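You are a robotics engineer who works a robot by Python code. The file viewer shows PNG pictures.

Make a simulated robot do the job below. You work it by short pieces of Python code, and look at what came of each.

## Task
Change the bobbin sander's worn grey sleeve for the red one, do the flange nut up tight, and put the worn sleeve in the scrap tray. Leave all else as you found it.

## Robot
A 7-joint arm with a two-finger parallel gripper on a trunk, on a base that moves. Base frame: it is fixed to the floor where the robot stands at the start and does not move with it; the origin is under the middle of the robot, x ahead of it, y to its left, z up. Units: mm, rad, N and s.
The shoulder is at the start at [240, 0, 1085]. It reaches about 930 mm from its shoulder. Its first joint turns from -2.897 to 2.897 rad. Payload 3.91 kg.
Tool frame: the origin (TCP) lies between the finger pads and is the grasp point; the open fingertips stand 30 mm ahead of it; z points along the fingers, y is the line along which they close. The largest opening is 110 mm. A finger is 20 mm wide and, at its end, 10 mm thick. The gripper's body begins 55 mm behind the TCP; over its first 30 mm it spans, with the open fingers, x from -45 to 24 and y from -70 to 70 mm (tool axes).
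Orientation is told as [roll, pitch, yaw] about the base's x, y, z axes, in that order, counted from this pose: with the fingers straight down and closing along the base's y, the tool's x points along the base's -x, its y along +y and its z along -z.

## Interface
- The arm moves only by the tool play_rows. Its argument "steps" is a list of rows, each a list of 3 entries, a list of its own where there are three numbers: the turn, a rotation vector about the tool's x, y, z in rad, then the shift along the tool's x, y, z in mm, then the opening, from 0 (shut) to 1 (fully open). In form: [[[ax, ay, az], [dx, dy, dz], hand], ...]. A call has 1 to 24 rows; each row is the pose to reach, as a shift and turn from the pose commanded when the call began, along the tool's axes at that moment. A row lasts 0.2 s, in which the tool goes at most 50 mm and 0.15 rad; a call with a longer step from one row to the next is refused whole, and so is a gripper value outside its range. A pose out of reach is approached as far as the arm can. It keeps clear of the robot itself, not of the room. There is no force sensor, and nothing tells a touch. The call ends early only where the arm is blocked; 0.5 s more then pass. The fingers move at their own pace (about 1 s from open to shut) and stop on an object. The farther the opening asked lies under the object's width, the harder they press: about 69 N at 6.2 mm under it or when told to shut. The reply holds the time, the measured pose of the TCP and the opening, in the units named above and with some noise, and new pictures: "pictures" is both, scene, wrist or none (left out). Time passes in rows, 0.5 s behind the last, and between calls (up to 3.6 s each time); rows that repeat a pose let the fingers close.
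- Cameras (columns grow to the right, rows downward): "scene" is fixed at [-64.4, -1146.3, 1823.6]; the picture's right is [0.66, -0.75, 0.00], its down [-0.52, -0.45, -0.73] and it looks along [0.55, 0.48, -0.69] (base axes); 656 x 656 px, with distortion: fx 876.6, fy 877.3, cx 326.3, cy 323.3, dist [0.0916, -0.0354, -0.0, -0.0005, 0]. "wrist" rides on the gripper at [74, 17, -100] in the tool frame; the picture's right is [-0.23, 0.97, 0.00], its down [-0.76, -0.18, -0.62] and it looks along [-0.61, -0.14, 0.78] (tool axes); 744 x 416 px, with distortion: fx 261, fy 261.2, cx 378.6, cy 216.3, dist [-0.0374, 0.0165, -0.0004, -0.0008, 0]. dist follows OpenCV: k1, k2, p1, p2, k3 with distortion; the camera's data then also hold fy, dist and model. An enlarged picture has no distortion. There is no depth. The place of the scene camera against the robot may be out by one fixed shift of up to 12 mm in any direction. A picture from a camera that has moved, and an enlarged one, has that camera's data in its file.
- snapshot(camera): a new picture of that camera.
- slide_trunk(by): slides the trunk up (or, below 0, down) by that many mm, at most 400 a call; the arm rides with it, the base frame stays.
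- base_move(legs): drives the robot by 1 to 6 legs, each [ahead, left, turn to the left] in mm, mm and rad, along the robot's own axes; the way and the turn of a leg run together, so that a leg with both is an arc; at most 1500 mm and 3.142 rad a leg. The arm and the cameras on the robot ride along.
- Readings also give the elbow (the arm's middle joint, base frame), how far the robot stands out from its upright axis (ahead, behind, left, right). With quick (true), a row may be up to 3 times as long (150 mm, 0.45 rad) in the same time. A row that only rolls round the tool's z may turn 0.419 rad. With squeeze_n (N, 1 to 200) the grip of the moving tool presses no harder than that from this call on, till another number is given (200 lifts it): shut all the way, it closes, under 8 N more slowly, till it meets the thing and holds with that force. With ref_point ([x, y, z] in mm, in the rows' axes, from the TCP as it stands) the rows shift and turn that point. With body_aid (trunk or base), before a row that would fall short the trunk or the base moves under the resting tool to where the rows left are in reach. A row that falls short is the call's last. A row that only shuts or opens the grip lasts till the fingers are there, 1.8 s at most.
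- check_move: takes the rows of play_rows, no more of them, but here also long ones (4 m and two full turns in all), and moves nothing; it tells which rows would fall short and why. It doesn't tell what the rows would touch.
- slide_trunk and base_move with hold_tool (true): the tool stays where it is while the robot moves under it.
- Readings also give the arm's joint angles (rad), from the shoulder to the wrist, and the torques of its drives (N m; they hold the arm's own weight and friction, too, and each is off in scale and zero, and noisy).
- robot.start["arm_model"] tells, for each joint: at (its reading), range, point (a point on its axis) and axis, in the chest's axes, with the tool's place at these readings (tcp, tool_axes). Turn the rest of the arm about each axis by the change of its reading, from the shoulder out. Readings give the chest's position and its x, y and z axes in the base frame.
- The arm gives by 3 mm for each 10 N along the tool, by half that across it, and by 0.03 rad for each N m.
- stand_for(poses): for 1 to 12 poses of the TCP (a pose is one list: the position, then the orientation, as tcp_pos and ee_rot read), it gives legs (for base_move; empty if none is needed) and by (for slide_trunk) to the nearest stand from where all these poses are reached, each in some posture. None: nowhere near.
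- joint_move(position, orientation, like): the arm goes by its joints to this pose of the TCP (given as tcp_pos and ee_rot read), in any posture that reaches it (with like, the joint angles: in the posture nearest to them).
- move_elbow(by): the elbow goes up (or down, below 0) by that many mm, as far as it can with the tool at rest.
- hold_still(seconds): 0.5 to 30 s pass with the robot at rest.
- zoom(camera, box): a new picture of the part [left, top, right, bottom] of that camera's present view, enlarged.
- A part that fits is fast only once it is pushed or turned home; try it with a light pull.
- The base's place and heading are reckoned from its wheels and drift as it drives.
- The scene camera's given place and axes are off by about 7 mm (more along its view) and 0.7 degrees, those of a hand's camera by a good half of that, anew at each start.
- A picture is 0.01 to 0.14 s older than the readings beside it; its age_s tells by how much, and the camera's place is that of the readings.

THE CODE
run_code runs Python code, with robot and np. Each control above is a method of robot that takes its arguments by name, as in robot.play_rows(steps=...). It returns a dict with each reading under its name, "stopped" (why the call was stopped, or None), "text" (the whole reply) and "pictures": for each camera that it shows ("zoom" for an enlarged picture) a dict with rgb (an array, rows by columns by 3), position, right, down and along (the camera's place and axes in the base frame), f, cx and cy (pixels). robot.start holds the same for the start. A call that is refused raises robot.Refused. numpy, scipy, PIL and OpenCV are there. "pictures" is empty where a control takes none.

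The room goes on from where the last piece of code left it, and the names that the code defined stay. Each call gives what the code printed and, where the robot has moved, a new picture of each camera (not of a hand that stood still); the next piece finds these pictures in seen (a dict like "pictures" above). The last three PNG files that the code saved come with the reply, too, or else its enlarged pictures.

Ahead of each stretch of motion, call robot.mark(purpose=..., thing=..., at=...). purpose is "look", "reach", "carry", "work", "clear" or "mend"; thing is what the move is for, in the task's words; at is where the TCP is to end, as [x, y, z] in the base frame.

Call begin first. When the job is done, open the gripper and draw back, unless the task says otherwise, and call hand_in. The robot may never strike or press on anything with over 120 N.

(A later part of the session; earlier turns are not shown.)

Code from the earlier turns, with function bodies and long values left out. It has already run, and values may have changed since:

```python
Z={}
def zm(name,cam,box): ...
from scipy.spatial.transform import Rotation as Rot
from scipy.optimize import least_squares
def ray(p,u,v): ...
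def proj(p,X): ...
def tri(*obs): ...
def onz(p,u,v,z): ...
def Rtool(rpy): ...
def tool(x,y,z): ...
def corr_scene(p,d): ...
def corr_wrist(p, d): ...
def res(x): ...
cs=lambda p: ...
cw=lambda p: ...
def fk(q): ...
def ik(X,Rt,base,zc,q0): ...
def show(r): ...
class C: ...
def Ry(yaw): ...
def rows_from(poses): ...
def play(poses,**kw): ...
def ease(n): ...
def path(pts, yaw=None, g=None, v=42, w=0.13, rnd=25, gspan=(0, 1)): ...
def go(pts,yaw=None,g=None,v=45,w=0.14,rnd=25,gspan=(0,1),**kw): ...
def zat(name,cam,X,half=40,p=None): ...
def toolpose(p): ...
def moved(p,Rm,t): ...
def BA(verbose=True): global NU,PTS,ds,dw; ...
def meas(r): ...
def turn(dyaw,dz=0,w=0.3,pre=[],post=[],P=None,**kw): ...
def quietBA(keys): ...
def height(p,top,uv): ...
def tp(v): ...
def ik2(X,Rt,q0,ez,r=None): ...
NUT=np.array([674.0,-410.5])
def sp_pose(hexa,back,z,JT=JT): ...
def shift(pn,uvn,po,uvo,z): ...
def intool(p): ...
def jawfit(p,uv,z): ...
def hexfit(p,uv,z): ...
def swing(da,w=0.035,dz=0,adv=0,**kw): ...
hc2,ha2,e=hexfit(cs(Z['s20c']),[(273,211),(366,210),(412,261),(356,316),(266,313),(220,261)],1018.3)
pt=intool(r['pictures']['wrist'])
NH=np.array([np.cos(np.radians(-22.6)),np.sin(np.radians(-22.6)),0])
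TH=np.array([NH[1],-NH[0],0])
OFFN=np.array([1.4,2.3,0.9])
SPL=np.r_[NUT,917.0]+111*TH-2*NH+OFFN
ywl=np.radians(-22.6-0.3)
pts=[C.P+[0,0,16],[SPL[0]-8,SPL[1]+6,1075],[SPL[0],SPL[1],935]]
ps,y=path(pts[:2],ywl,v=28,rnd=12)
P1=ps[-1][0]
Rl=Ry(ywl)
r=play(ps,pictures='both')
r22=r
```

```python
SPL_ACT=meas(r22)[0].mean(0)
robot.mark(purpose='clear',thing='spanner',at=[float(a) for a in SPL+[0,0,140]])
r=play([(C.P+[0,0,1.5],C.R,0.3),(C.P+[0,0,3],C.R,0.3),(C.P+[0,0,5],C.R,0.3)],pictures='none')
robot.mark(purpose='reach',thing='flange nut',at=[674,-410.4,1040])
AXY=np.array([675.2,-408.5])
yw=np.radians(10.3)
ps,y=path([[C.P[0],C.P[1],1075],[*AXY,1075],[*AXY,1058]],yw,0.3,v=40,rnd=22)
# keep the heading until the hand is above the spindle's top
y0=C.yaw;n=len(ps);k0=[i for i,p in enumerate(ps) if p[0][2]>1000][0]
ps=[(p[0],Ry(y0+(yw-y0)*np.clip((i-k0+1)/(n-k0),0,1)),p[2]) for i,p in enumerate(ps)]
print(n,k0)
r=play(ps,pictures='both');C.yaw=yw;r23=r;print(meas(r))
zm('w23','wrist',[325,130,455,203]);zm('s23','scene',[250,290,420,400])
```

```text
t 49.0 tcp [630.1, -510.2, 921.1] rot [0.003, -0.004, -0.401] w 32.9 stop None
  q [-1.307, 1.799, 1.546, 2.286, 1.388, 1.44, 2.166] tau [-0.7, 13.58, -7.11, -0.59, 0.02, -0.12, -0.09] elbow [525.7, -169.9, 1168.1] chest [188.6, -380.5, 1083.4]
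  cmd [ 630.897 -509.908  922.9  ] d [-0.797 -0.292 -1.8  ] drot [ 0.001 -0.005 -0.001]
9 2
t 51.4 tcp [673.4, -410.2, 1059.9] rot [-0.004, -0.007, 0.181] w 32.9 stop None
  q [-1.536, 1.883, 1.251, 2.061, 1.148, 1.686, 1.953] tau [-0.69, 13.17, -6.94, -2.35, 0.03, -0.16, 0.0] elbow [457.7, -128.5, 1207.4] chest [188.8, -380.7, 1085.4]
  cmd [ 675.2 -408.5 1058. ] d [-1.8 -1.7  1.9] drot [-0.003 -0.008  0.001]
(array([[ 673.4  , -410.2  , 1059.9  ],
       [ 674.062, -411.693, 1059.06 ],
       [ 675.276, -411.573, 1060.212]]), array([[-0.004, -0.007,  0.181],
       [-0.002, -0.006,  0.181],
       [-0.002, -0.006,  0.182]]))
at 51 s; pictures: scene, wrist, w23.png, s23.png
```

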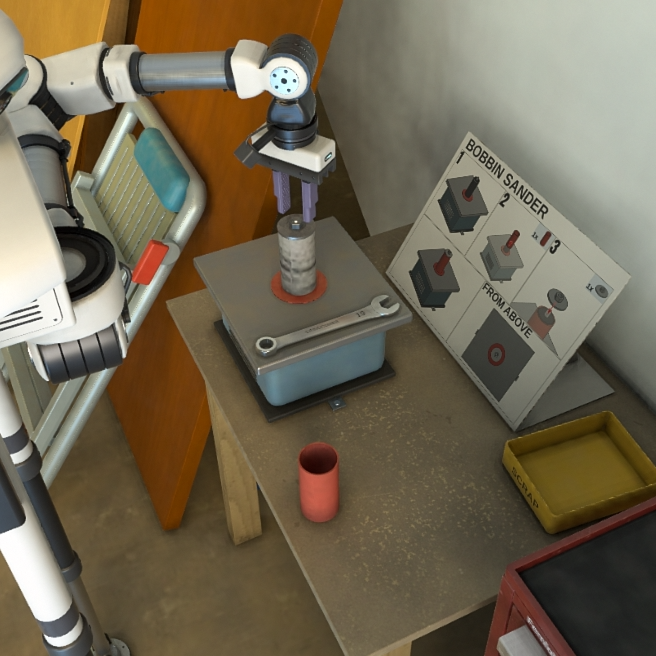

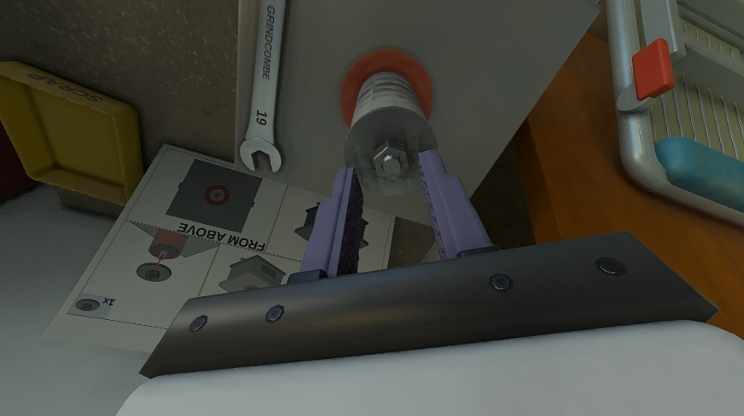

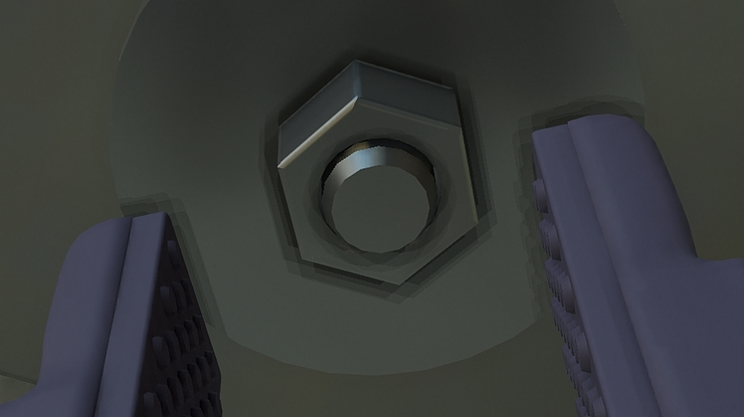

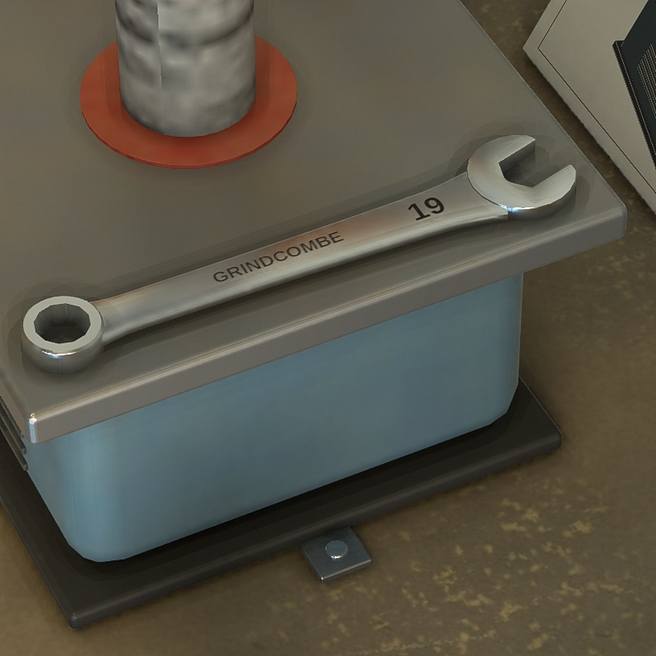

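```python
def hexpnp(p,uv,z=None):
    pt=intool(p);uv=np.array(uv,float)
    H=np.array([onz(pt,u,v,40)[:2] for u,v in uv]);c=H.mean(0);a=np.arctan2(*(H-c)[:,[1,0]].T);k=np.round((a-a[0])/(np.pi/3))
    def f(x):
        X=np.c_[x[0]+10.9*np.cos(x[3]+k*np.pi/3),x[1]+10.9*np.sin(x[3]+k*np.pi/3),np.full(len(k),x[2] if z is None else z)]
        return (proj(pt,X)-uv).ravel()
    s=least_squares(f,[*c,40,a[0]]);return s.x[:3],(np.degrees(s.x[3])+30)%60-30,np.abs(s.fun).max()
uv=[(358,97),(461,126),(478,222),(399,285),(299,258),(278,167)]
print(hexpnp(Z['w23'],uv),hexpnp(Z['w23'],uv,41.2))
print(hexpnp(Z['w3_nut'],[(325,103),(417,129),(430,215),(361,270),(274,247),(256,164)]))
```

```text
(array([ 1.075,  1.848, 40.985]), np.float64(0.3551082339965781), np.float64(2.199003487917196)) (array([ 0.967,  1.834, 40.   ]), np.float64(0.3551153917823342), np.float64(2.316033940480736))
(array([-0.565,  0.329, 50.988]), np.float64(0.8019071999088787), np.float64(1.551192119951935))
at 51 s; pictures: none, as the robot has not moved
```

```python
C.R=Rot.from_rotvec([-0.001,-0.004,0]).as_matrix()@C.R
AXY=np.array([674.2,-407.3])
def rollsteps(total,wmax=0.41):
    n=int(np.ceil(abs(total)/wmax+1.0))
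    w=np.ones(n);w[0]=w[-1]=0.5
    return np.cumsum(w/w.sum()*total)
def raw(rows,**kw):
    r=robot.play_rows(steps=[[[0.0,0.0,float(-a)],[float(x) for x in d],float(g)] for a,d,g in rows],**kw)
    a,d,g=rows[-1];C.P=C.P+C.R@np.array(d,float);C.R=C.R@Rot.from_rotvec([0,0,-a]).as_matrix();C.yaw+=a;C.g=g
    show(r);print('  cmd',C.P,round(C.yaw,3),'d',meas(r)[0].mean(0)-C.P,'drot',Rot.from_matrix(Rtool(r['ee_rot'])@C.R.T).as_rotvec())
    ex=[l for l in r['text'].split('\n') if l.split(':')[0] not in r]
    if ex:print('  ',ex)
    return r
r=go([[*AXY,1040.3]],g=0.27,v=12,pictures='none')
robot.mark(purpose='work',thing='flange nut',at=[674,-410.4,1041])
O=(0,0,0)
r=raw([(0,O,0.0)]+[(a,O,0.0) for a in rollsteps(4.6)],squeeze_n=35,pictures='both')
zm('w24','wrist',[325,140,455,213]);zm('s24','scene',[262,195,332,265])
```

```text
t 52.4 tcp [672.8, -409.4, 1040.4] rot [0.002, 0.0, 0.18] w 30.9 stop None
  q [-1.541, 1.859, 1.286, 2.086, 1.18, 1.667, 1.948] tau [-0.59, 13.64, -7.39, -1.81, -0.04, -0.1, -0.06] elbow [457.6, -122.0, 1198.7] chest [188.9, -380.8, 1085.4]
  cmd [ 674.2 -407.3 1040.3] d [-1.4 -2.1  0.1] drot [0.002 0.    0.   ]
t 56.6 tcp [672.9, -409.5, 1041.5] rot [0.003, 0.004, -1.502] w 18.5 stop None
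  q [-1.562, 1.946, 1.325, 2.08, 1.127, 1.593, -2.616] tau [-1.18, 12.96, -5.52, -0.99, -0.17, -0.34, -0.12] elbow [447.3, -131.8, 1223.6] chest [188.1, -380.3, 1084.7]
  cmd [ 674.2 -407.3 1040.3] 4.78 d [-1.03  -2.148  1.351] drot [ 0.004 -0.003  0.001]
at 57 s; pictures: scene, wrist, w24.png, s24.png
```

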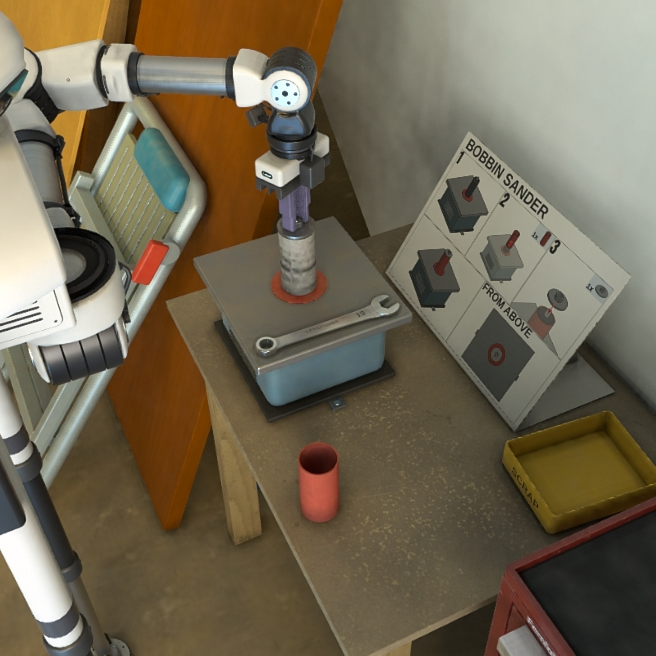

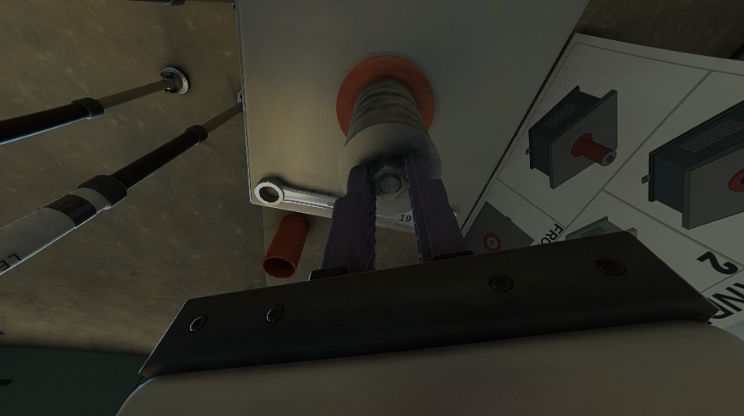

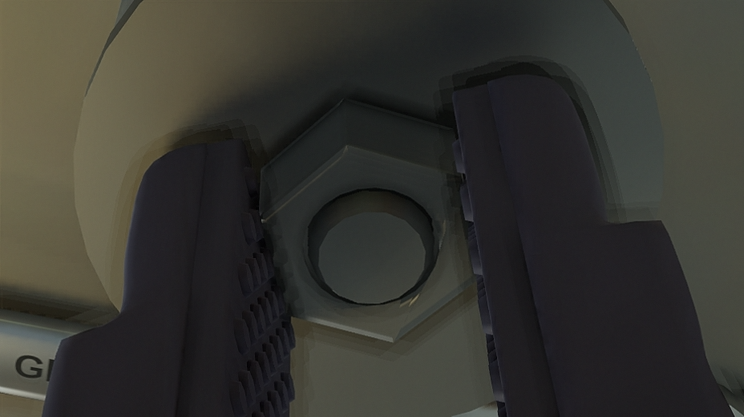

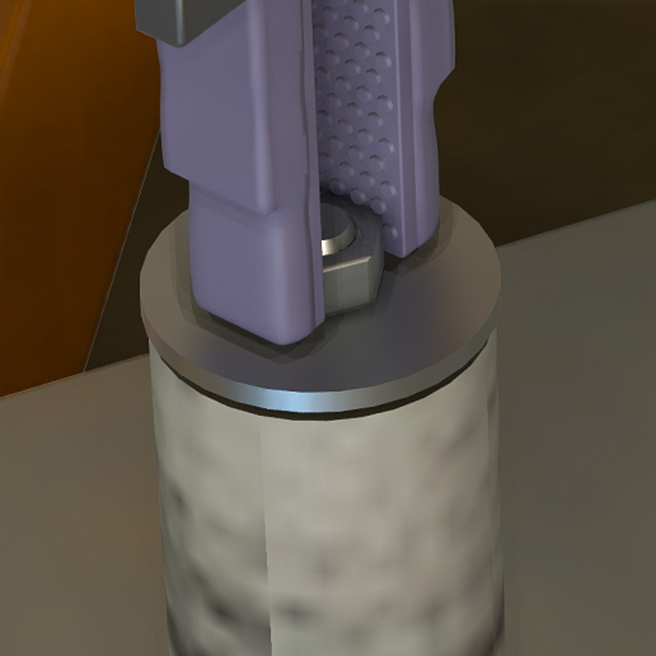

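```python
from scipy.ndimage import gaussian_filter1d,map_coordinates
def flange_h(p=None,name='sf'):
    # height of the flange's rim edges from the scene picture, along the near side of the spindle
    p=p or zm(name,'scene',[262,185,332,255]);q=cs(p)
    v=(q['position'][:2]-NUT);a0=np.arctan2(v[1],v[0]);zs=np.arange(998,1045,0.1);acc=0
    for da in np.linspace(-0.25,0.25,21):
        X=np.c_[np.full(len(zs),NUT[0]+29.1*np.cos(a0+da)),np.full(len(zs),NUT[1]+29.1*np.sin(a0+da)),zs]
        uv=proj(q,X);acc=acc+np.array([map_coordinates(p['rgb'][...,c].astype(float),[uv[:,1],uv[:,0]],order=1) for c in range(3)])
    acc=acc/21;b=gaussian_filter1d(acc[2],2,order=1)
    blue=acc[2]-acc[0];i=np.argmax(gaussian_filter1d(blue,8))
    lo=np.argmax(b[max(0,i-40):i])+max(0,i-40);hi=np.argmin(b[i:i+40])+i
    return round(zs[lo],1),round(zs[hi],1)
print('start',flange_h(Z['s_nut']),'now',flange_h(Z['s24']))
r=raw([(0,(0,0,-3.3),0.0)],pictures='none');print(flange_h())
```

```text
start (np.float64(1004.9), np.float64(1008.7)) now (np.float64(1006.2), np.float64(1010.2))
t 57.0 tcp [672.9, -409.5, 1041.6] rot [0.001, 0.004, -1.5] w 18.5 stop None
  q [-1.564, 1.948, 1.323, 2.082, 1.127, 1.593, -2.618] tau [1.57, 13.87, -8.66, -1.87, -0.45, -0.7, -0.11] elbow [447.3, -131.8, 1223.6] chest [188.4, -380.2, 1084.5]
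  cmd [ 674.2 -407.3 1043.6] 4.78 d [-1.403 -1.854 -1.754] drot [ 0.004 -0.001  0.003]
(np.float64(1006.2), np.float64(1010.2))
at 57 s; pictures: scene, wrist, sf.png
```

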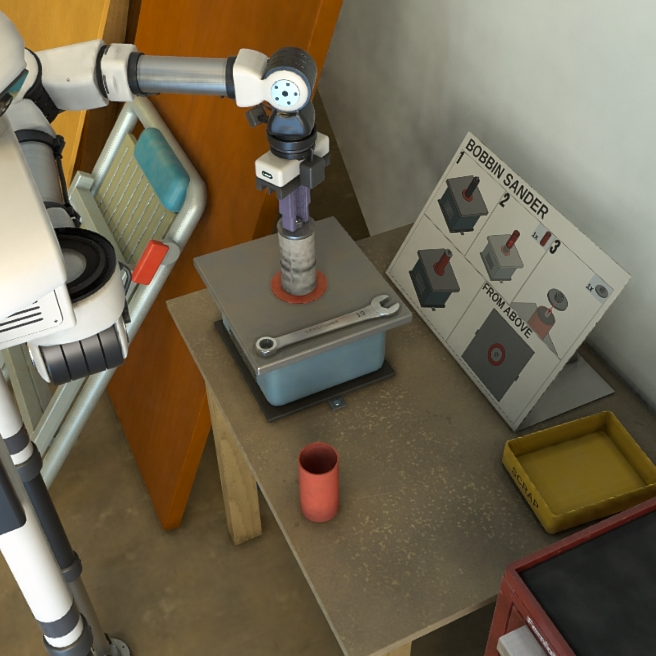

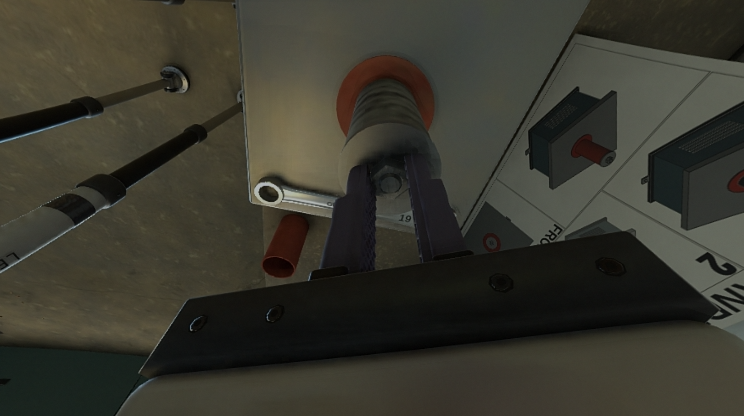

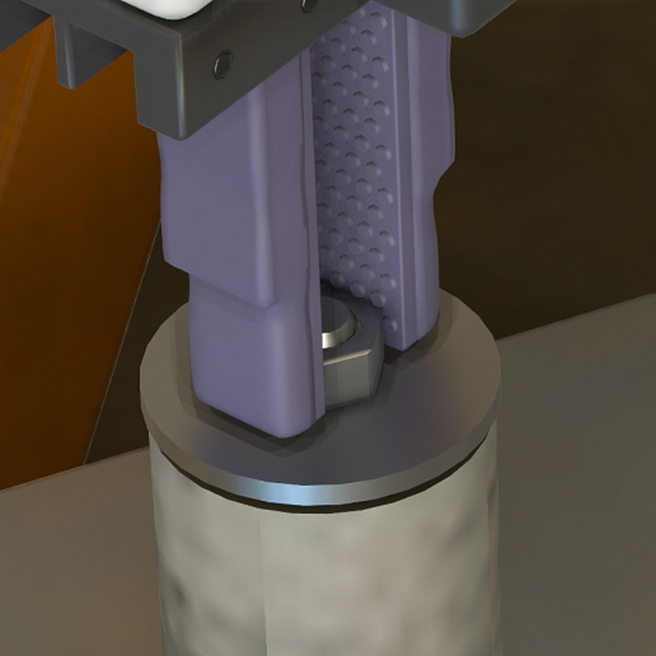

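```python
ST=np.radians(300);RISE=1.75*300/360
HT=[flange_h()[1]];NSTROKE=0
def back(dz,sign=-1):
    # let go and roll back; dz up, taken on the first, slow row
    d=(0,0,-dz);a=rollsteps(ST-0.14)+0.14
    return raw([(0,O,0.28),(sign*0.14,d,0.28)]+[(sign*x,d,0.28) for x in a],pictures='none')
def fwd(sign=1,total=None,**kw):
    return raw([(0,O,0.0)]+[(sign*x,O,0.0) for x in rollsteps(total or ST)],pictures='none',**kw)
dz=1041.7-C.P[2]
for i in range(2):
    back(dz);r=fwd();NSTROKE+=1;dz=RISE
    HT.append(flange_h()[1]);print('heights',HT)
    if abs(HT[-1]-HT[-2]-RISE)>0.45 or r['stopped']:break
zm('w25','wrist',[325,140,455,213])
```

```text
t 61.1 tcp [673.0, -409.7, 1041.3] rot [-0.004, 0.0, -0.462] w 30.7 stop None
  q [-1.524, 1.808, 1.258, 2.084, 1.204, 1.716, 2.571] tau [-0.31, 14.2, -7.57, -1.03, -0.08, -0.08, -0.06] elbow [462.5, -117.2, 1181.2] chest [188.3, -380.2, 1085.9]
  cmd [ 674.2 -407.3 1041.7] -0.456 d [-1.508 -2.303 -0.639] drot [-0.004  0.002 -0.006]
t 65.3 tcp [673.1, -409.5, 1042.9] rot [0.002, 0.002, -1.502] w 18.6 stop None
  q [-1.566, 1.962, 1.328, 2.08, 1.117, 1.58, -2.611] tau [-0.33, 12.75, -6.07, -0.21, -0.56, -0.25, -0.15] elbow [442.4, -133.2, 1230.6] chest [187.4, -379.8, 1085.1]
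  cmd [ 674.2 -407.3 1041.7] 4.78 d [-1.604 -2.103  1.643] drot [ 0.002 -0.002  0.001]
heights [np.float64(1010.2), np.float64(1011.7)]
t 69.4 tcp [673.2, -409.6, 1043.1] rot [-0.004, 0.0, -0.463] w 30.4 stop None
  q [-1.524, 1.813, 1.253, 2.079, 1.197, 1.717, 2.578] tau [-0.44, 13.44, -7.26, -1.47, 0.11, -0.1, -0.1] elbow [462.3, -124.1, 1183.7] chest [187.3, -380.0, 1085.5]
  cmd [ 674.2   -407.3   1043.158] -0.456 d [-1.739 -2.258  0.179] drot [-0.004  0.002 -0.007]
t 73.7 tcp [672.7, -408.9, 1042.8] rot [0.001, 0.0, -1.504] w 18.6 stop None
  q [-1.567, 1.972, 1.333, 2.077, 1.108, 1.573, -2.601] tau [-1.33, 12.72, -5.52, -1.81, 0.35, -0.25, -0.14] elbow [443.2, -131.4, 1230.9] chest [187.9, -380.5, 1084.8]
  cmd [ 674.2   -407.3   1043.158] 4.78 d [-1.455 -2.303  0.322] drot [ 0.    -0.001 -0.001]
heights [np.float64(1010.2), np.float64(1011.7), np.float64(1013.2)]
at 74 s; pictures: scene, wrist, sf.png, w25.png
```

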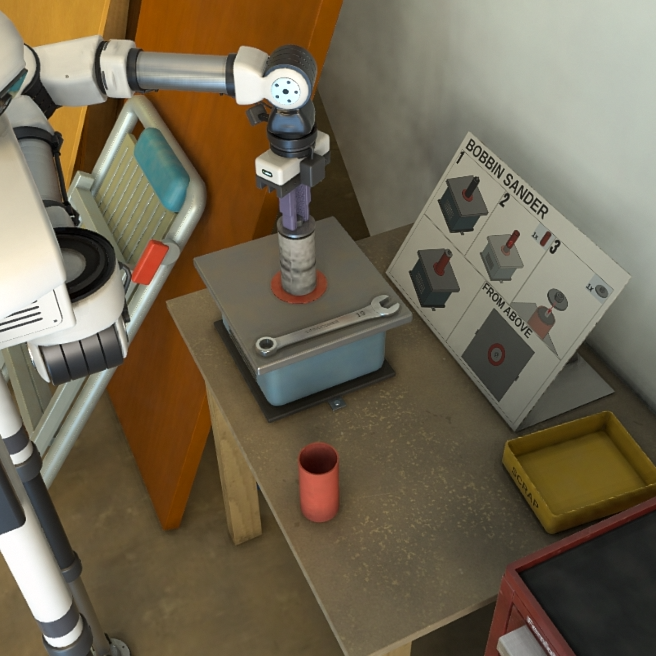

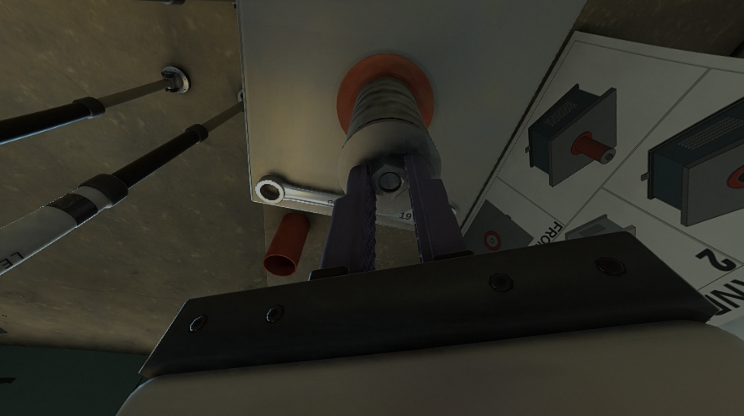

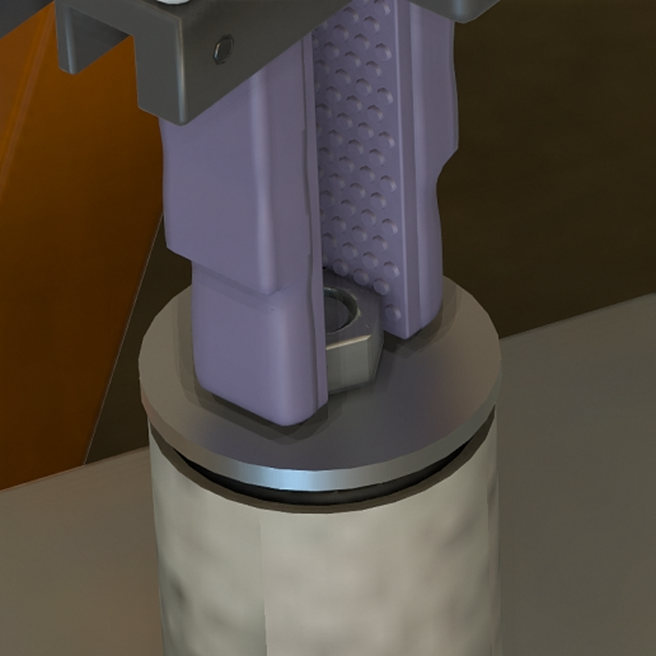

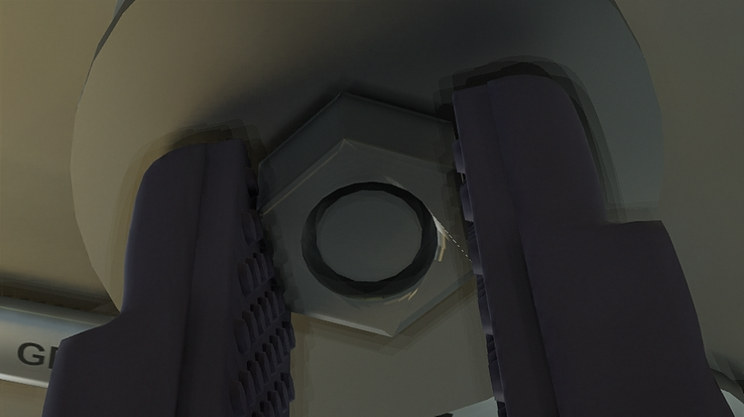

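```python
FREE=False
def pulltest():
    h0=flange_h()[1];r=raw([(0,(0,0,-3.4),0.0)],pictures='none');h1=flange_h()[1];print('pull',h0,h1);return h1-h0>0.7,h0
for i in range(3):
    FREE,h=pulltest()
    if FREE:break
    back(RISE-3.4);r=fwd();NSTROKE+=1
    HT.append(flange_h()[1]);print('heights',HT)
    if abs(HT[-1]-HT[-2]-RISE)>0.45 or r['stopped']:break
print(FREE,NSTROKE);zm('w26','wrist',[325,140,455,213])
```

```text
t 74.1 tcp [672.7, -408.9, 1042.8] rot [0.0, 0.0, -1.504] w 18.6 stop None
  q [-1.567, 1.963, 1.325, 2.075, 1.11, 1.583, -2.604] tau [-1.62, 14.56, -8.93, -3.81, 0.6, -0.03, -0.09] elbow [445.3, -129.1, 1230.6] chest [188.8, -380.5, 1083.7]
  cmd [ 674.2   -407.3   1046.558] 4.78 d [-1.074 -2.065 -3.066] drot [ 0.     0.    -0.001]
pull 1013.2 1013.2
t 78.1 tcp [672.6, -409.0, 1042.6] rot [-0.003, 0.001, -0.457] w 30.6 stop None
  q [-1.515, 1.782, 1.241, 2.084, 1.218, 1.745, 2.559] tau [-0.5, 13.47, -7.58, -0.56, 0.06, -0.08, -0.04] elbow [464.3, -122.0, 1171.5] chest [190.2, -380.2, 1087.3]
  cmd [ 674.2   -407.3   1044.617] -0.456 d [-0.921 -1.862 -1.767] drot [-0.002  0.002 -0.001]
t 82.3 tcp [672.1, -409.2, 1046.2] rot [0.003, -0.001, -1.504] w 18.6 stop None
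  q [-1.564, 1.941, 1.312, 2.079, 1.126, 1.602, -2.613] tau [-0.92, 12.36, -4.52, 0.23, -0.97, 0.26, -0.1] elbow [443.5, -130.2, 1226.1] chest [189.1, -380.2, 1085.8]
  cmd [ 674.2   -407.3   1044.617] 4.78 d [-1.446 -1.813  1.738] drot [-0.001 -0.003 -0.001]
heights [np.float64(1010.2), np.float64(1011.7), np.float64(1013.2), np.float64(1014.6)]
t 82.7 tcp [672.1, -409.2, 1046.2] rot [0.001, 0.001, -1.503] w 18.6 stop None
  q [-1.566, 1.943, 1.311, 2.079, 1.124, 1.602, -2.615] tau [-1.51, 13.55, -7.77, -0.99, -0.77, 0.39, -0.06] elbow [443.5, -130.2, 1226.1] chest [189.5, -380.2, 1085.6]
  cmd [ 674.2   -407.3   1048.017] 4.78 d [-1.404 -1.578 -1.583] drot [ 0.001 -0.001  0.   ]
pull 1014.6 1014.6
t 86.8 tcp [672.6, -409.4, 1044.5] rot [-0.002, -0.001, -0.458] w 30.5 stop None
  q [-1.513, 1.784, 1.236, 2.08, 1.216, 1.749, 2.559] tau [-0.97, 14.01, -7.19, -0.94, 0.04, -0.16, -0.09] elbow [467.2, -123.6, 1173.3] chest [188.8, -380.2, 1087.3]
  cmd [ 674.2   -407.3   1046.075] -0.456 d [-1.329 -2.135 -0.981] drot [-0.002 -0.    -0.002]
t 91.1 tcp [672.2, -407.1, 1047.0] rot [0.0, 0.0, -1.502] w 18.5 stop None
  q [-1.564, 1.946, 1.314, 2.077, 1.122, 1.6, -2.615] tau [-1.05, 12.66, -5.91, -1.5, -0.05, -0.26, -0.06] elbow [444.2, -128.9, 1227.4] chest [187.8, -380.6, 1084.9]
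  cmd [ 674.2   -407.3   1046.075] 4.78 d [-1.979 -0.978  0.464] drot [0.    0.    0.001]
heights [np.float64(1010.2), np.float64(1011.7), np.float64(1013.2), np.float64(1014.6), np.float64(1015.7)]
t 91.7 tcp [672.9, -408.2, 1048.0] rot [0.0, 0.0, -1.503] w 18.5 stop None
  q [-1.566, 1.948, 1.312, 2.075, 1.119, 1.602, -2.613] tau [-0.77, 12.77, -7.5, -2.19, 0.03, -0.13, -0.03] elbow [443.6, -129.3, 1228.9] chest [188.0, -380.7, 1084.8]
  cmd [ 674.2   -407.3   1049.475] 4.78 d [-1.569 -1.172 -1.879] drot [0. 0. 0.]
pull 1015.7 1017.1
True 4
at 92 s; pictures: scene, wrist, sf.png, w26.png
```

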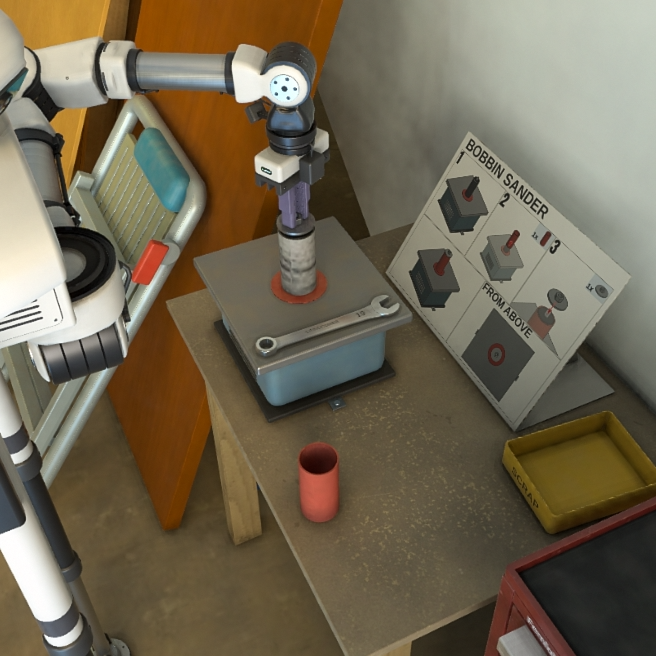

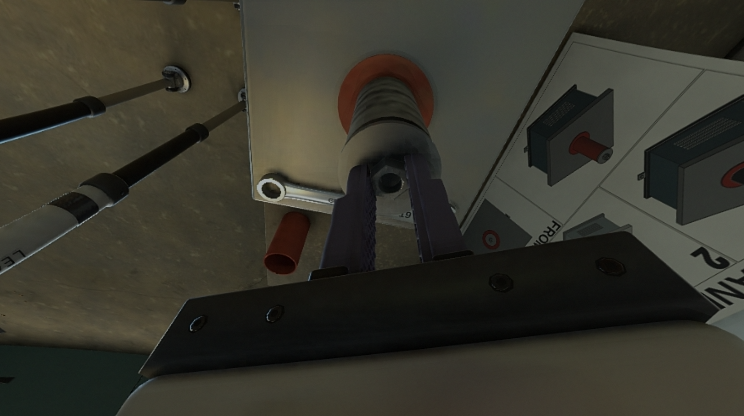

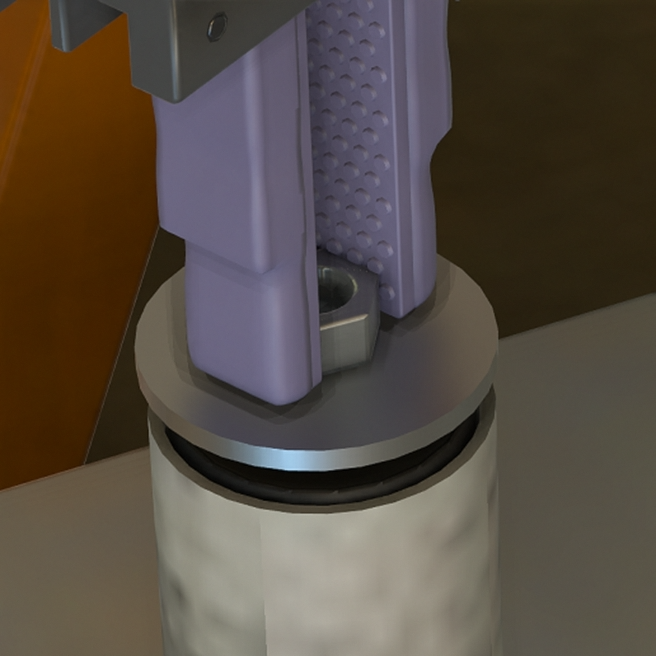

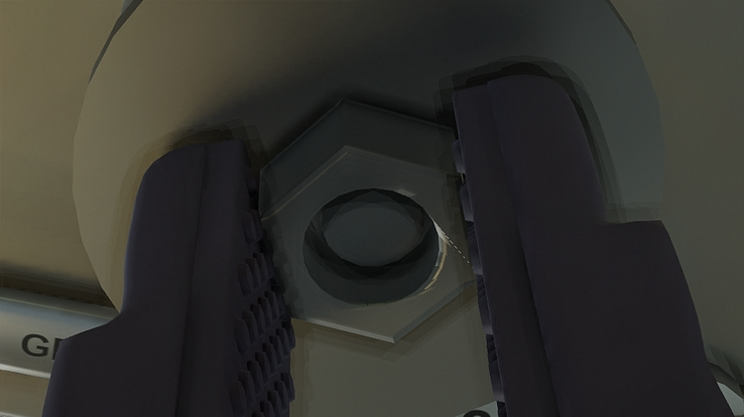

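```python
def Rfix():pass
NP_=np.r_[NUT,924.0]-85*NH-90*TH+[1.4,2.0,0.3];print(NP_)
robot.mark(purpose='carry',thing='flange nut',at=[float(a) for a in NP_])
P0=C.P.copy()
r=go([P0+[0,0,32],[NP_[0]+5,NP_[1]-12,1065],[NP_[0],NP_[1],945]],C.yaw,v=32,rnd=16,pictures='none') if False else None
ps,y=path([P0+[0,0,34],[NP_[0]+4,NP_[1]-10,1070],[NP_[0],NP_[1],944]],v=34,rnd=16)
ps=[(P0+[0,0,6],C.R,0.0)]+ps+[(np.r_[NP_[:2],z],ps[-1][1],0.0) for z in(933,927,NP_[2])]
print(len(ps));print(np.array([p[0] for p in ps[:5]]))
r=play(ps,pictures='both');r27=r;print(meas(r))
zat('s27','scene',NP_-[0,0,25],40);zm('s27d','scene',[262,195,332,265]);zm('w27','wrist',[325,140,455,213])
```

```text
[ 631.514 -292.746  924.3  ]
14
[[ 674.2   -407.3   1055.475]
 [ 674.2   -407.3   1066.187]
 [ 669.859 -395.567 1081.736]
 [ 660.316 -369.776 1078.639]
 [ 649.7   -341.086 1074.941]]
t 94.6 tcp [629.0, -294.9, 925.4] rot [-0.002, 0.0, -1.505] w 18.5 stop None
  q [-1.883, 1.677, 1.489, 2.251, 1.436, 1.566, -2.416] tau [-0.51, 12.77, -5.52, -0.17, 0.32, -0.21, 0.03] elbow [347.6, -68.4, 1126.3] chest [187.6, -380.7, 1084.8]
  cmd [ 631.514 -292.746  924.3  ] d [-2.514 -2.154  1.1  ] drot [-0.     0.002 -0.002]
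(array([[ 629.   , -294.9  ,  925.4  ],
       [ 629.02 , -295.628,  924.512],
       [ 630.307, -296.29 ,  925.936]]), array([[-0.002,  0.   , -1.505],
       [ 0.001, -0.002, -1.504],
       [ 0.001, -0.001, -1.506]]))
at 95 s; pictures: scene, wrist, s27.png, s27d.png, w27.png
```

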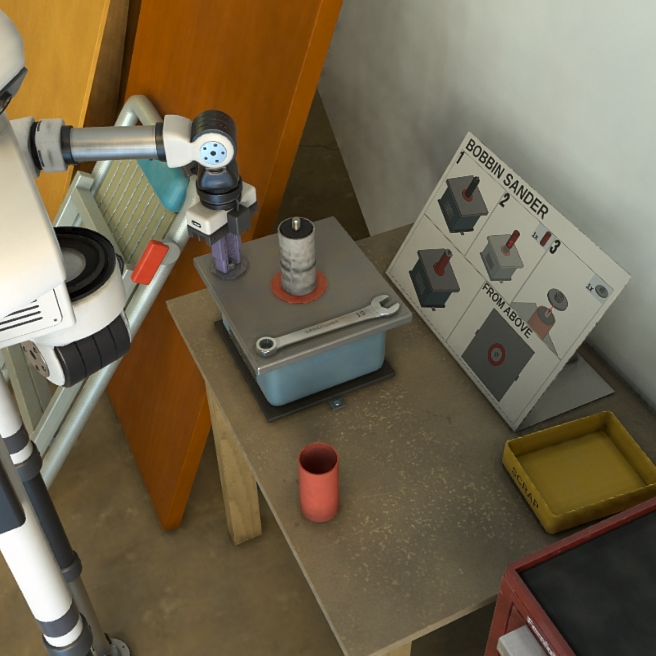

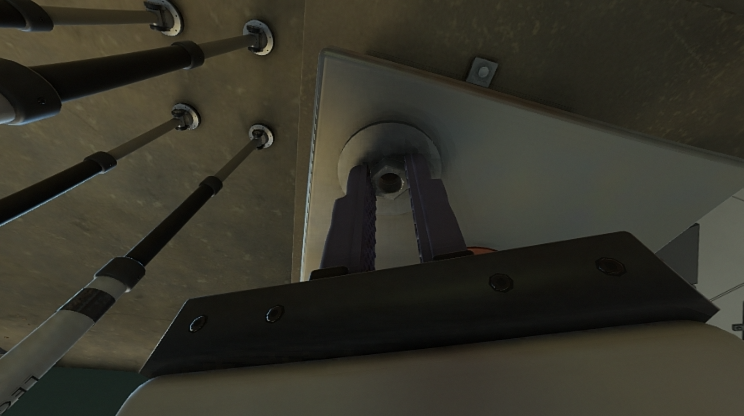

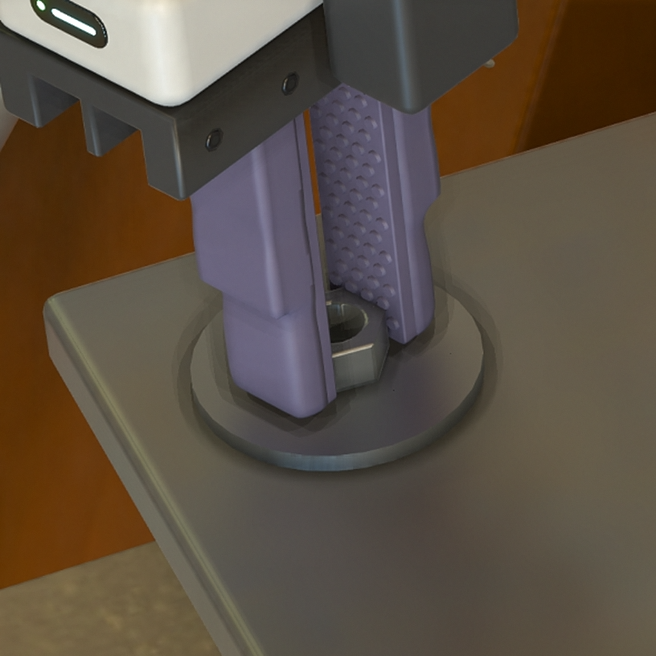

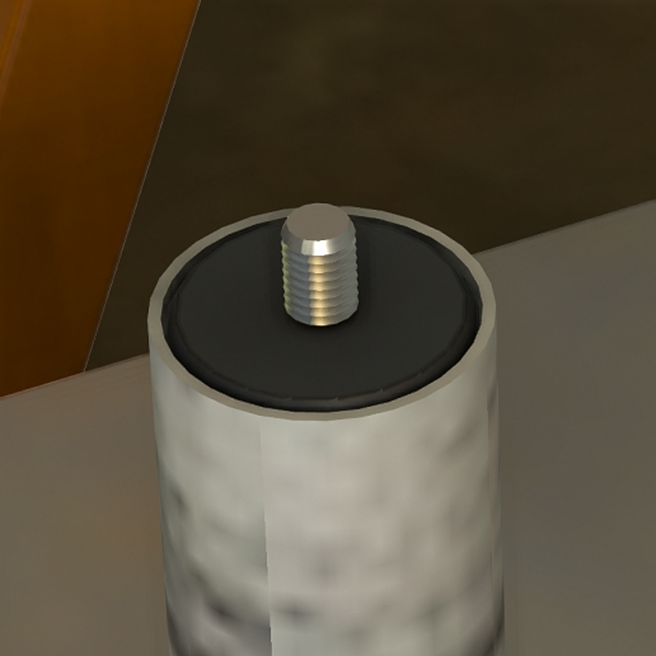

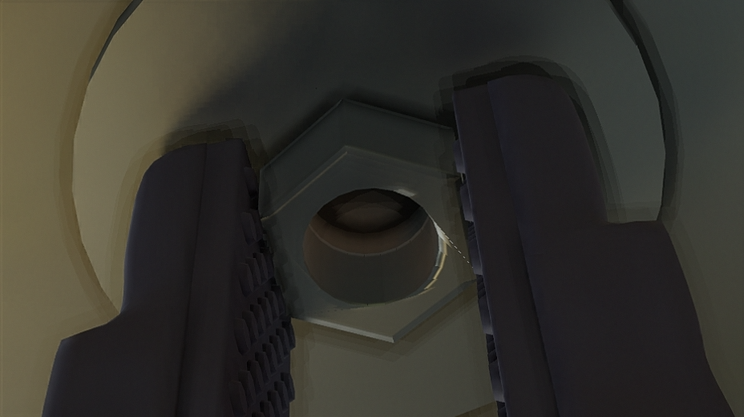

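```python
NUTPLACE=C.P.copy();NUTYAW=C.yaw;NUT_ACT=meas(r27)[0].mean(0)
robot.mark(purpose='clear',thing='flange nut',at=[float(a) for a in C.P+[0,0,60]])
r=raw([(0,O,0.32)],pictures='none')
robot.mark(purpose='reach',thing='worn sleeve',at=[674,-410.4,992])
AXS=np.array([675.0,-408.3]);YS=2.5
ps,y=path([[C.P[0],C.P[1],1040],[AXS[0]-8,AXS[1]+20,1085],[*AXS,1045]],YS,0.72,v=45,w=0.147,rnd=40,gspan=(0.12,0.7));print(len(ps))
print(np.array([[*p[0],p[2]] for p in ps]))
r=play(ps,pictures='both');C.yaw=y;r28=r;print(meas(r))
zm('w28','wrist',[310,110,470,200]);zm('s28','scene',[252,170,342,260])
```

```text
t 95.4 tcp [629.6, -294.5, 922.7] rot [-0.002, 0.0, -1.505] w 35.6 stop None
  q [-1.883, 1.677, 1.492, 2.251, 1.438, 1.564, -2.416] tau [-0.66, 12.95, -6.52, 0.24, -0.07, -0.13, 0.01] elbow [347.6, -68.4, 1126.3] chest [187.9, -380.7, 1084.7]
  cmd [ 631.514 -292.746  924.3  ] 4.78 d [-2.047 -2.238 -1.314] drot [-0.     0.002 -0.002]
20
[[ 631.514 -292.746  931.632    0.32 ]
 [ 631.514 -292.746  940.693    0.32 ]
 [ 631.514 -292.746  951.291    0.32 ]
 [ 631.514 -292.746  963.234    0.342]
 [ 631.514 -292.746  976.329    0.377]
 [ 631.514 -292.746  990.385    0.415]
 [ 631.621 -293.035 1005.2      0.455]
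 [ 632.531 -295.486 1020.32     0.497]
 [ 634.842 -301.708 1034.571    0.539]
 [ 638.583 -311.782 1046.327    0.582]
 [ 643.295 -324.47  1054.739    0.625]
 [ 648.295 -337.933 1061.28     0.668]
 [ 653.2   -351.14  1067.5      0.709]
 [ 657.921 -363.853 1073.487    0.72 ]
 [ 662.522 -376.208 1078.221    0.72 ]
 [ 667.021 -388.096 1076.598    0.72 ]
 [ 670.163 -396.189 1068.622    0.72 ]
 [ 672.113 -401.083 1059.433    0.72 ]
 [ 673.709 -405.072 1051.456    0.72 ]
 [ 675.    -408.3   1045.       0.72 ]]
t 99.9 tcp [675.0, -410.7, 1045.0] rot [-0.002, 0.0, 2.498] w 78.9 stop None
  q [-1.506, 1.792, 1.239, 2.07, 1.213, 1.747, -0.394] tau [-0.68, 13.37, -6.89, -1.33, -0.06, -0.14, -0.03] elbow [469.0, -122.2, 1175.4] chest [189.4, -380.5, 1084.6]
  cmd [ 675.  -408.3 1045. ] d [ 0.  -2.4  0. ] drot [ 0.002 -0.001 -0.002]
(array([[ 675.   , -410.7  , 1045.   ],
       [ 676.2  , -411.024, 1044.724],
       [ 675.685, -411.877, 1046.024]]), array([[-0.002,  0.   ,  2.498],
       [-0.   , -0.001,  2.497],
       [-0.001,  0.001,  2.495]]))
at 100 s; pictures: scene, wrist, w28.png, s28.png
```

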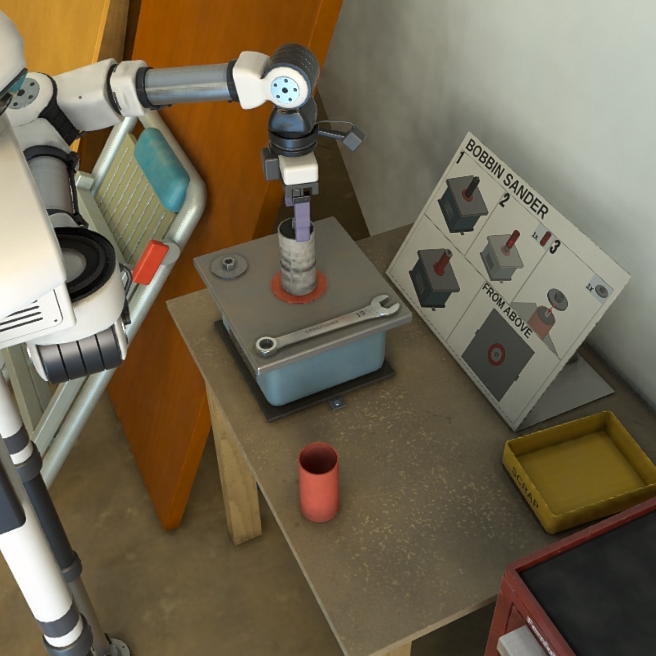

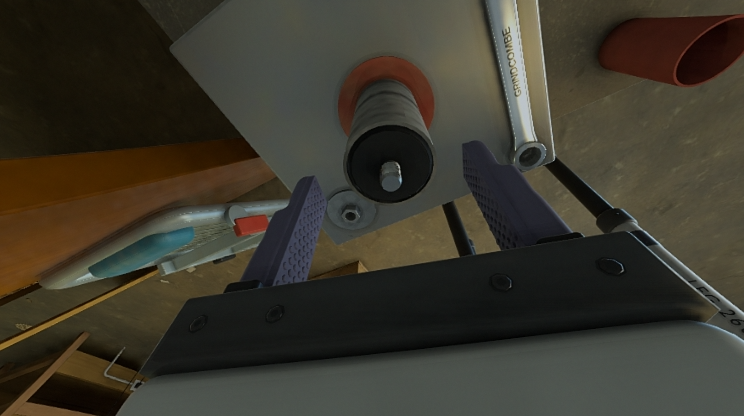

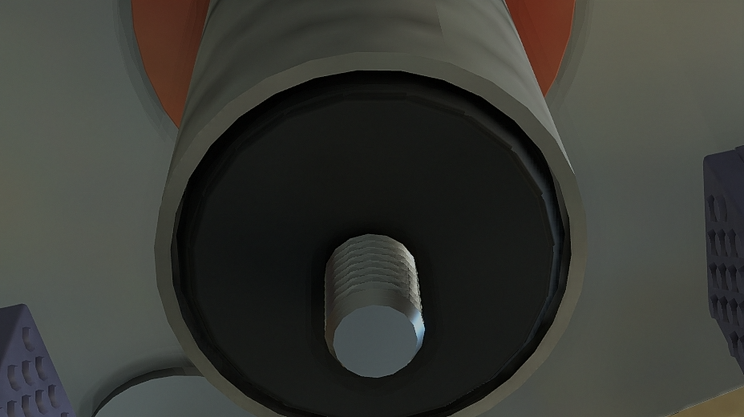

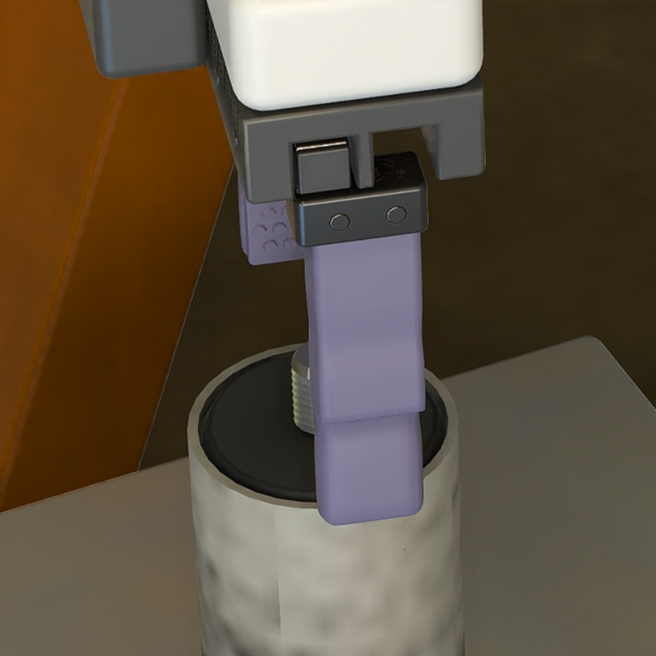

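```python
def circfit(q,uv,z0,R=None,z=None):
    uv=np.array(uv,float)
    def f(x):
        zz=x[2] if z is None else z;rr=x[3] if R is None else R
        H=np.array([onz(q,u,v,zz)[:2] for u,v in uv])
        return np.r_[np.linalg.norm(H-x[:2],axis=1)-rr,1e-4*(x[2]-z0),1e-4*(x[3]-28)]
    c=np.mean([onz(q,u,v,z0)[:2] for u,v in uv],0)
    s=least_squares(f,[*c,z0,28]);x=s.x.copy()
    if z is not None:x[2]=z
    if R is not None:x[3]=R
    return x,round(np.abs(s.fun).max(),2)
def edgecirc(q,c,R,sign,arc=(0,2*np.pi),span=1.0,n=48,chan=None):
    # edge points near a horizontal circle; sign: +1 brighter outward, -1 darker outward, 0 either
    im=q['rgb'].astype(float);out=[]
    im=im.mean(2) if chan is None else im@np.array(chan,float)
    for a in np.linspace(*arc,n,endpoint=False):
        rs=np.linspace(R-span,R+span,61);uv=proj(q,np.c_[c[0]+rs*np.cos(a),c[1]+rs*np.sin(a),np.full(61,c[2])])
        if uv.min()<2 or uv[:,0].max()>im.shape[1]-3 or uv[:,1].max()>im.shape[0]-3:continue
        g=gaussian_filter1d(map_coordinates(im,[uv[:,1],uv[:,0]],order=1),3,order=1,mode='nearest')
        g=np.abs(g) if sign==0 else sign*g;i=np.argmax(g)
        if 2<i<58:out.append(uv[i])
    return np.array(out)
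pt=intool(Z['w28'])
x,e=circfit(pt,[(372,70),(172,255),(571,240),(235,385),(520,370),(250,112),(500,112)],40,z=40.4);print(x,e)
uv=edgecirc(pt,x,x[3],1);x,e=circfit(pt,uv,40,z=40.4);print('inner',x,e,len(uv))
print('stud top',onz(pt,376,341,40.4-16.8))
x2,e=circfit(pt,[(372,52),(155,250),(587,235)],40,z=40.4);print('outer',x2)
q=cs(Z['s27d']);x,e=circfit(q,[(163,315),(481,312),(322,411),(240,222+4),(400,228)],1004.8,z=1004.8);uv=edgecirc(q,x,x[3],1,n=60);print('scene inner',circfit(q,uv,1004.8,z=1004.8))
```

```text
[-1.135  0.639 40.4   25.378] 0.17
inner [-0.972  0.455 40.4   25.403] 0.46 39
stud top [-1.419  0.543 23.6  ]
outer [-0.955  0.547 40.4   27.422]
scene inner (array([ 672.619, -411.477, 1004.8  ,   25.757]), np.float64(0.84))
at 100 s; pictures: none, as the robot has not moved
```

```python
AXS=(C.P+C.R@[-1.3,0.5,0])[:2];print(AXS)
ps,y=path([[*AXS,992]],g=0.62,v=22)
r=play(ps+[(ps[-1][0],ps[-1][1],0.0)],squeeze_n=45,pictures='both');r29=r;print(meas(r))
zm('w29','wrist',[270,110,510,245])
robot.mark(purpose='carry',thing='worn sleeve',at=[745,-899,842])
r=go([[*AXS,1020]],v=12,pictures='both');r30=r;print(meas(r))
zm('w30','wrist',[270,110,510,245]);zm('s30','scene',[232,170,372,310])
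```

```text
[ 673.659 -407.923]
t 102.1 tcp [673.5, -409.9, 991.6] rot [-0.001, -0.004, 2.495] w 54.4 stop None
  q [-1.52, 1.73, 1.342, 2.135, 1.312, 1.677, -0.407] tau [-0.44, 13.98, -7.49, -0.58, 0.03, -0.14, -0.03] elbow [468.2, -116.2, 1151.2] chest [189.5, -380.6, 1084.5]
  cmd [ 673.659 -407.923  992.   ] d [-0.159 -1.977 -0.4  ] drot [ 0.003  0.003 -0.005]
(array([[ 673.5  , -409.9  ,  991.6  ],
       [ 674.523, -410.547,  991.064],
       [ 673.318, -412.27 ,  991.865]]), array([[-0.001, -0.004,  2.495],
       [ 0.   , -0.002,  2.496],
       [-0.   , -0.002,  2.496]]))
t 103.0 tcp [673.7, -409.9, 1019.8] rot [-0.001, -0.004, 2.495] w 54.4 stop None
  q [-1.517, 1.765, 1.286, 2.105, 1.255, 1.712, -0.4] tau [-0.51, 13.73, -6.99, -1.15, -0.04, -0.13, -0.03] elbow [468.5, -121.4, 1165.0] chest [189.4, -380.6, 1084.5]
  cmd [ 673.659 -407.923 1020.   ] d [ 0.041 -1.977 -0.2  ] drot [ 0.003  0.003 -0.005]
(array([[ 673.7  , -409.9  , 1019.8  ],
       [ 674.576, -410.082, 1019.656],
       [ 673.246, -410.615, 1020.574]]), array([[-0.001, -0.004,  2.495],
       [ 0.   , -0.002,  2.497],
       [ 0.   , -0.002,  2.496]]))
at 103 s; pictures: scene, wrist, w29.png, w30.png, s30.png
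```

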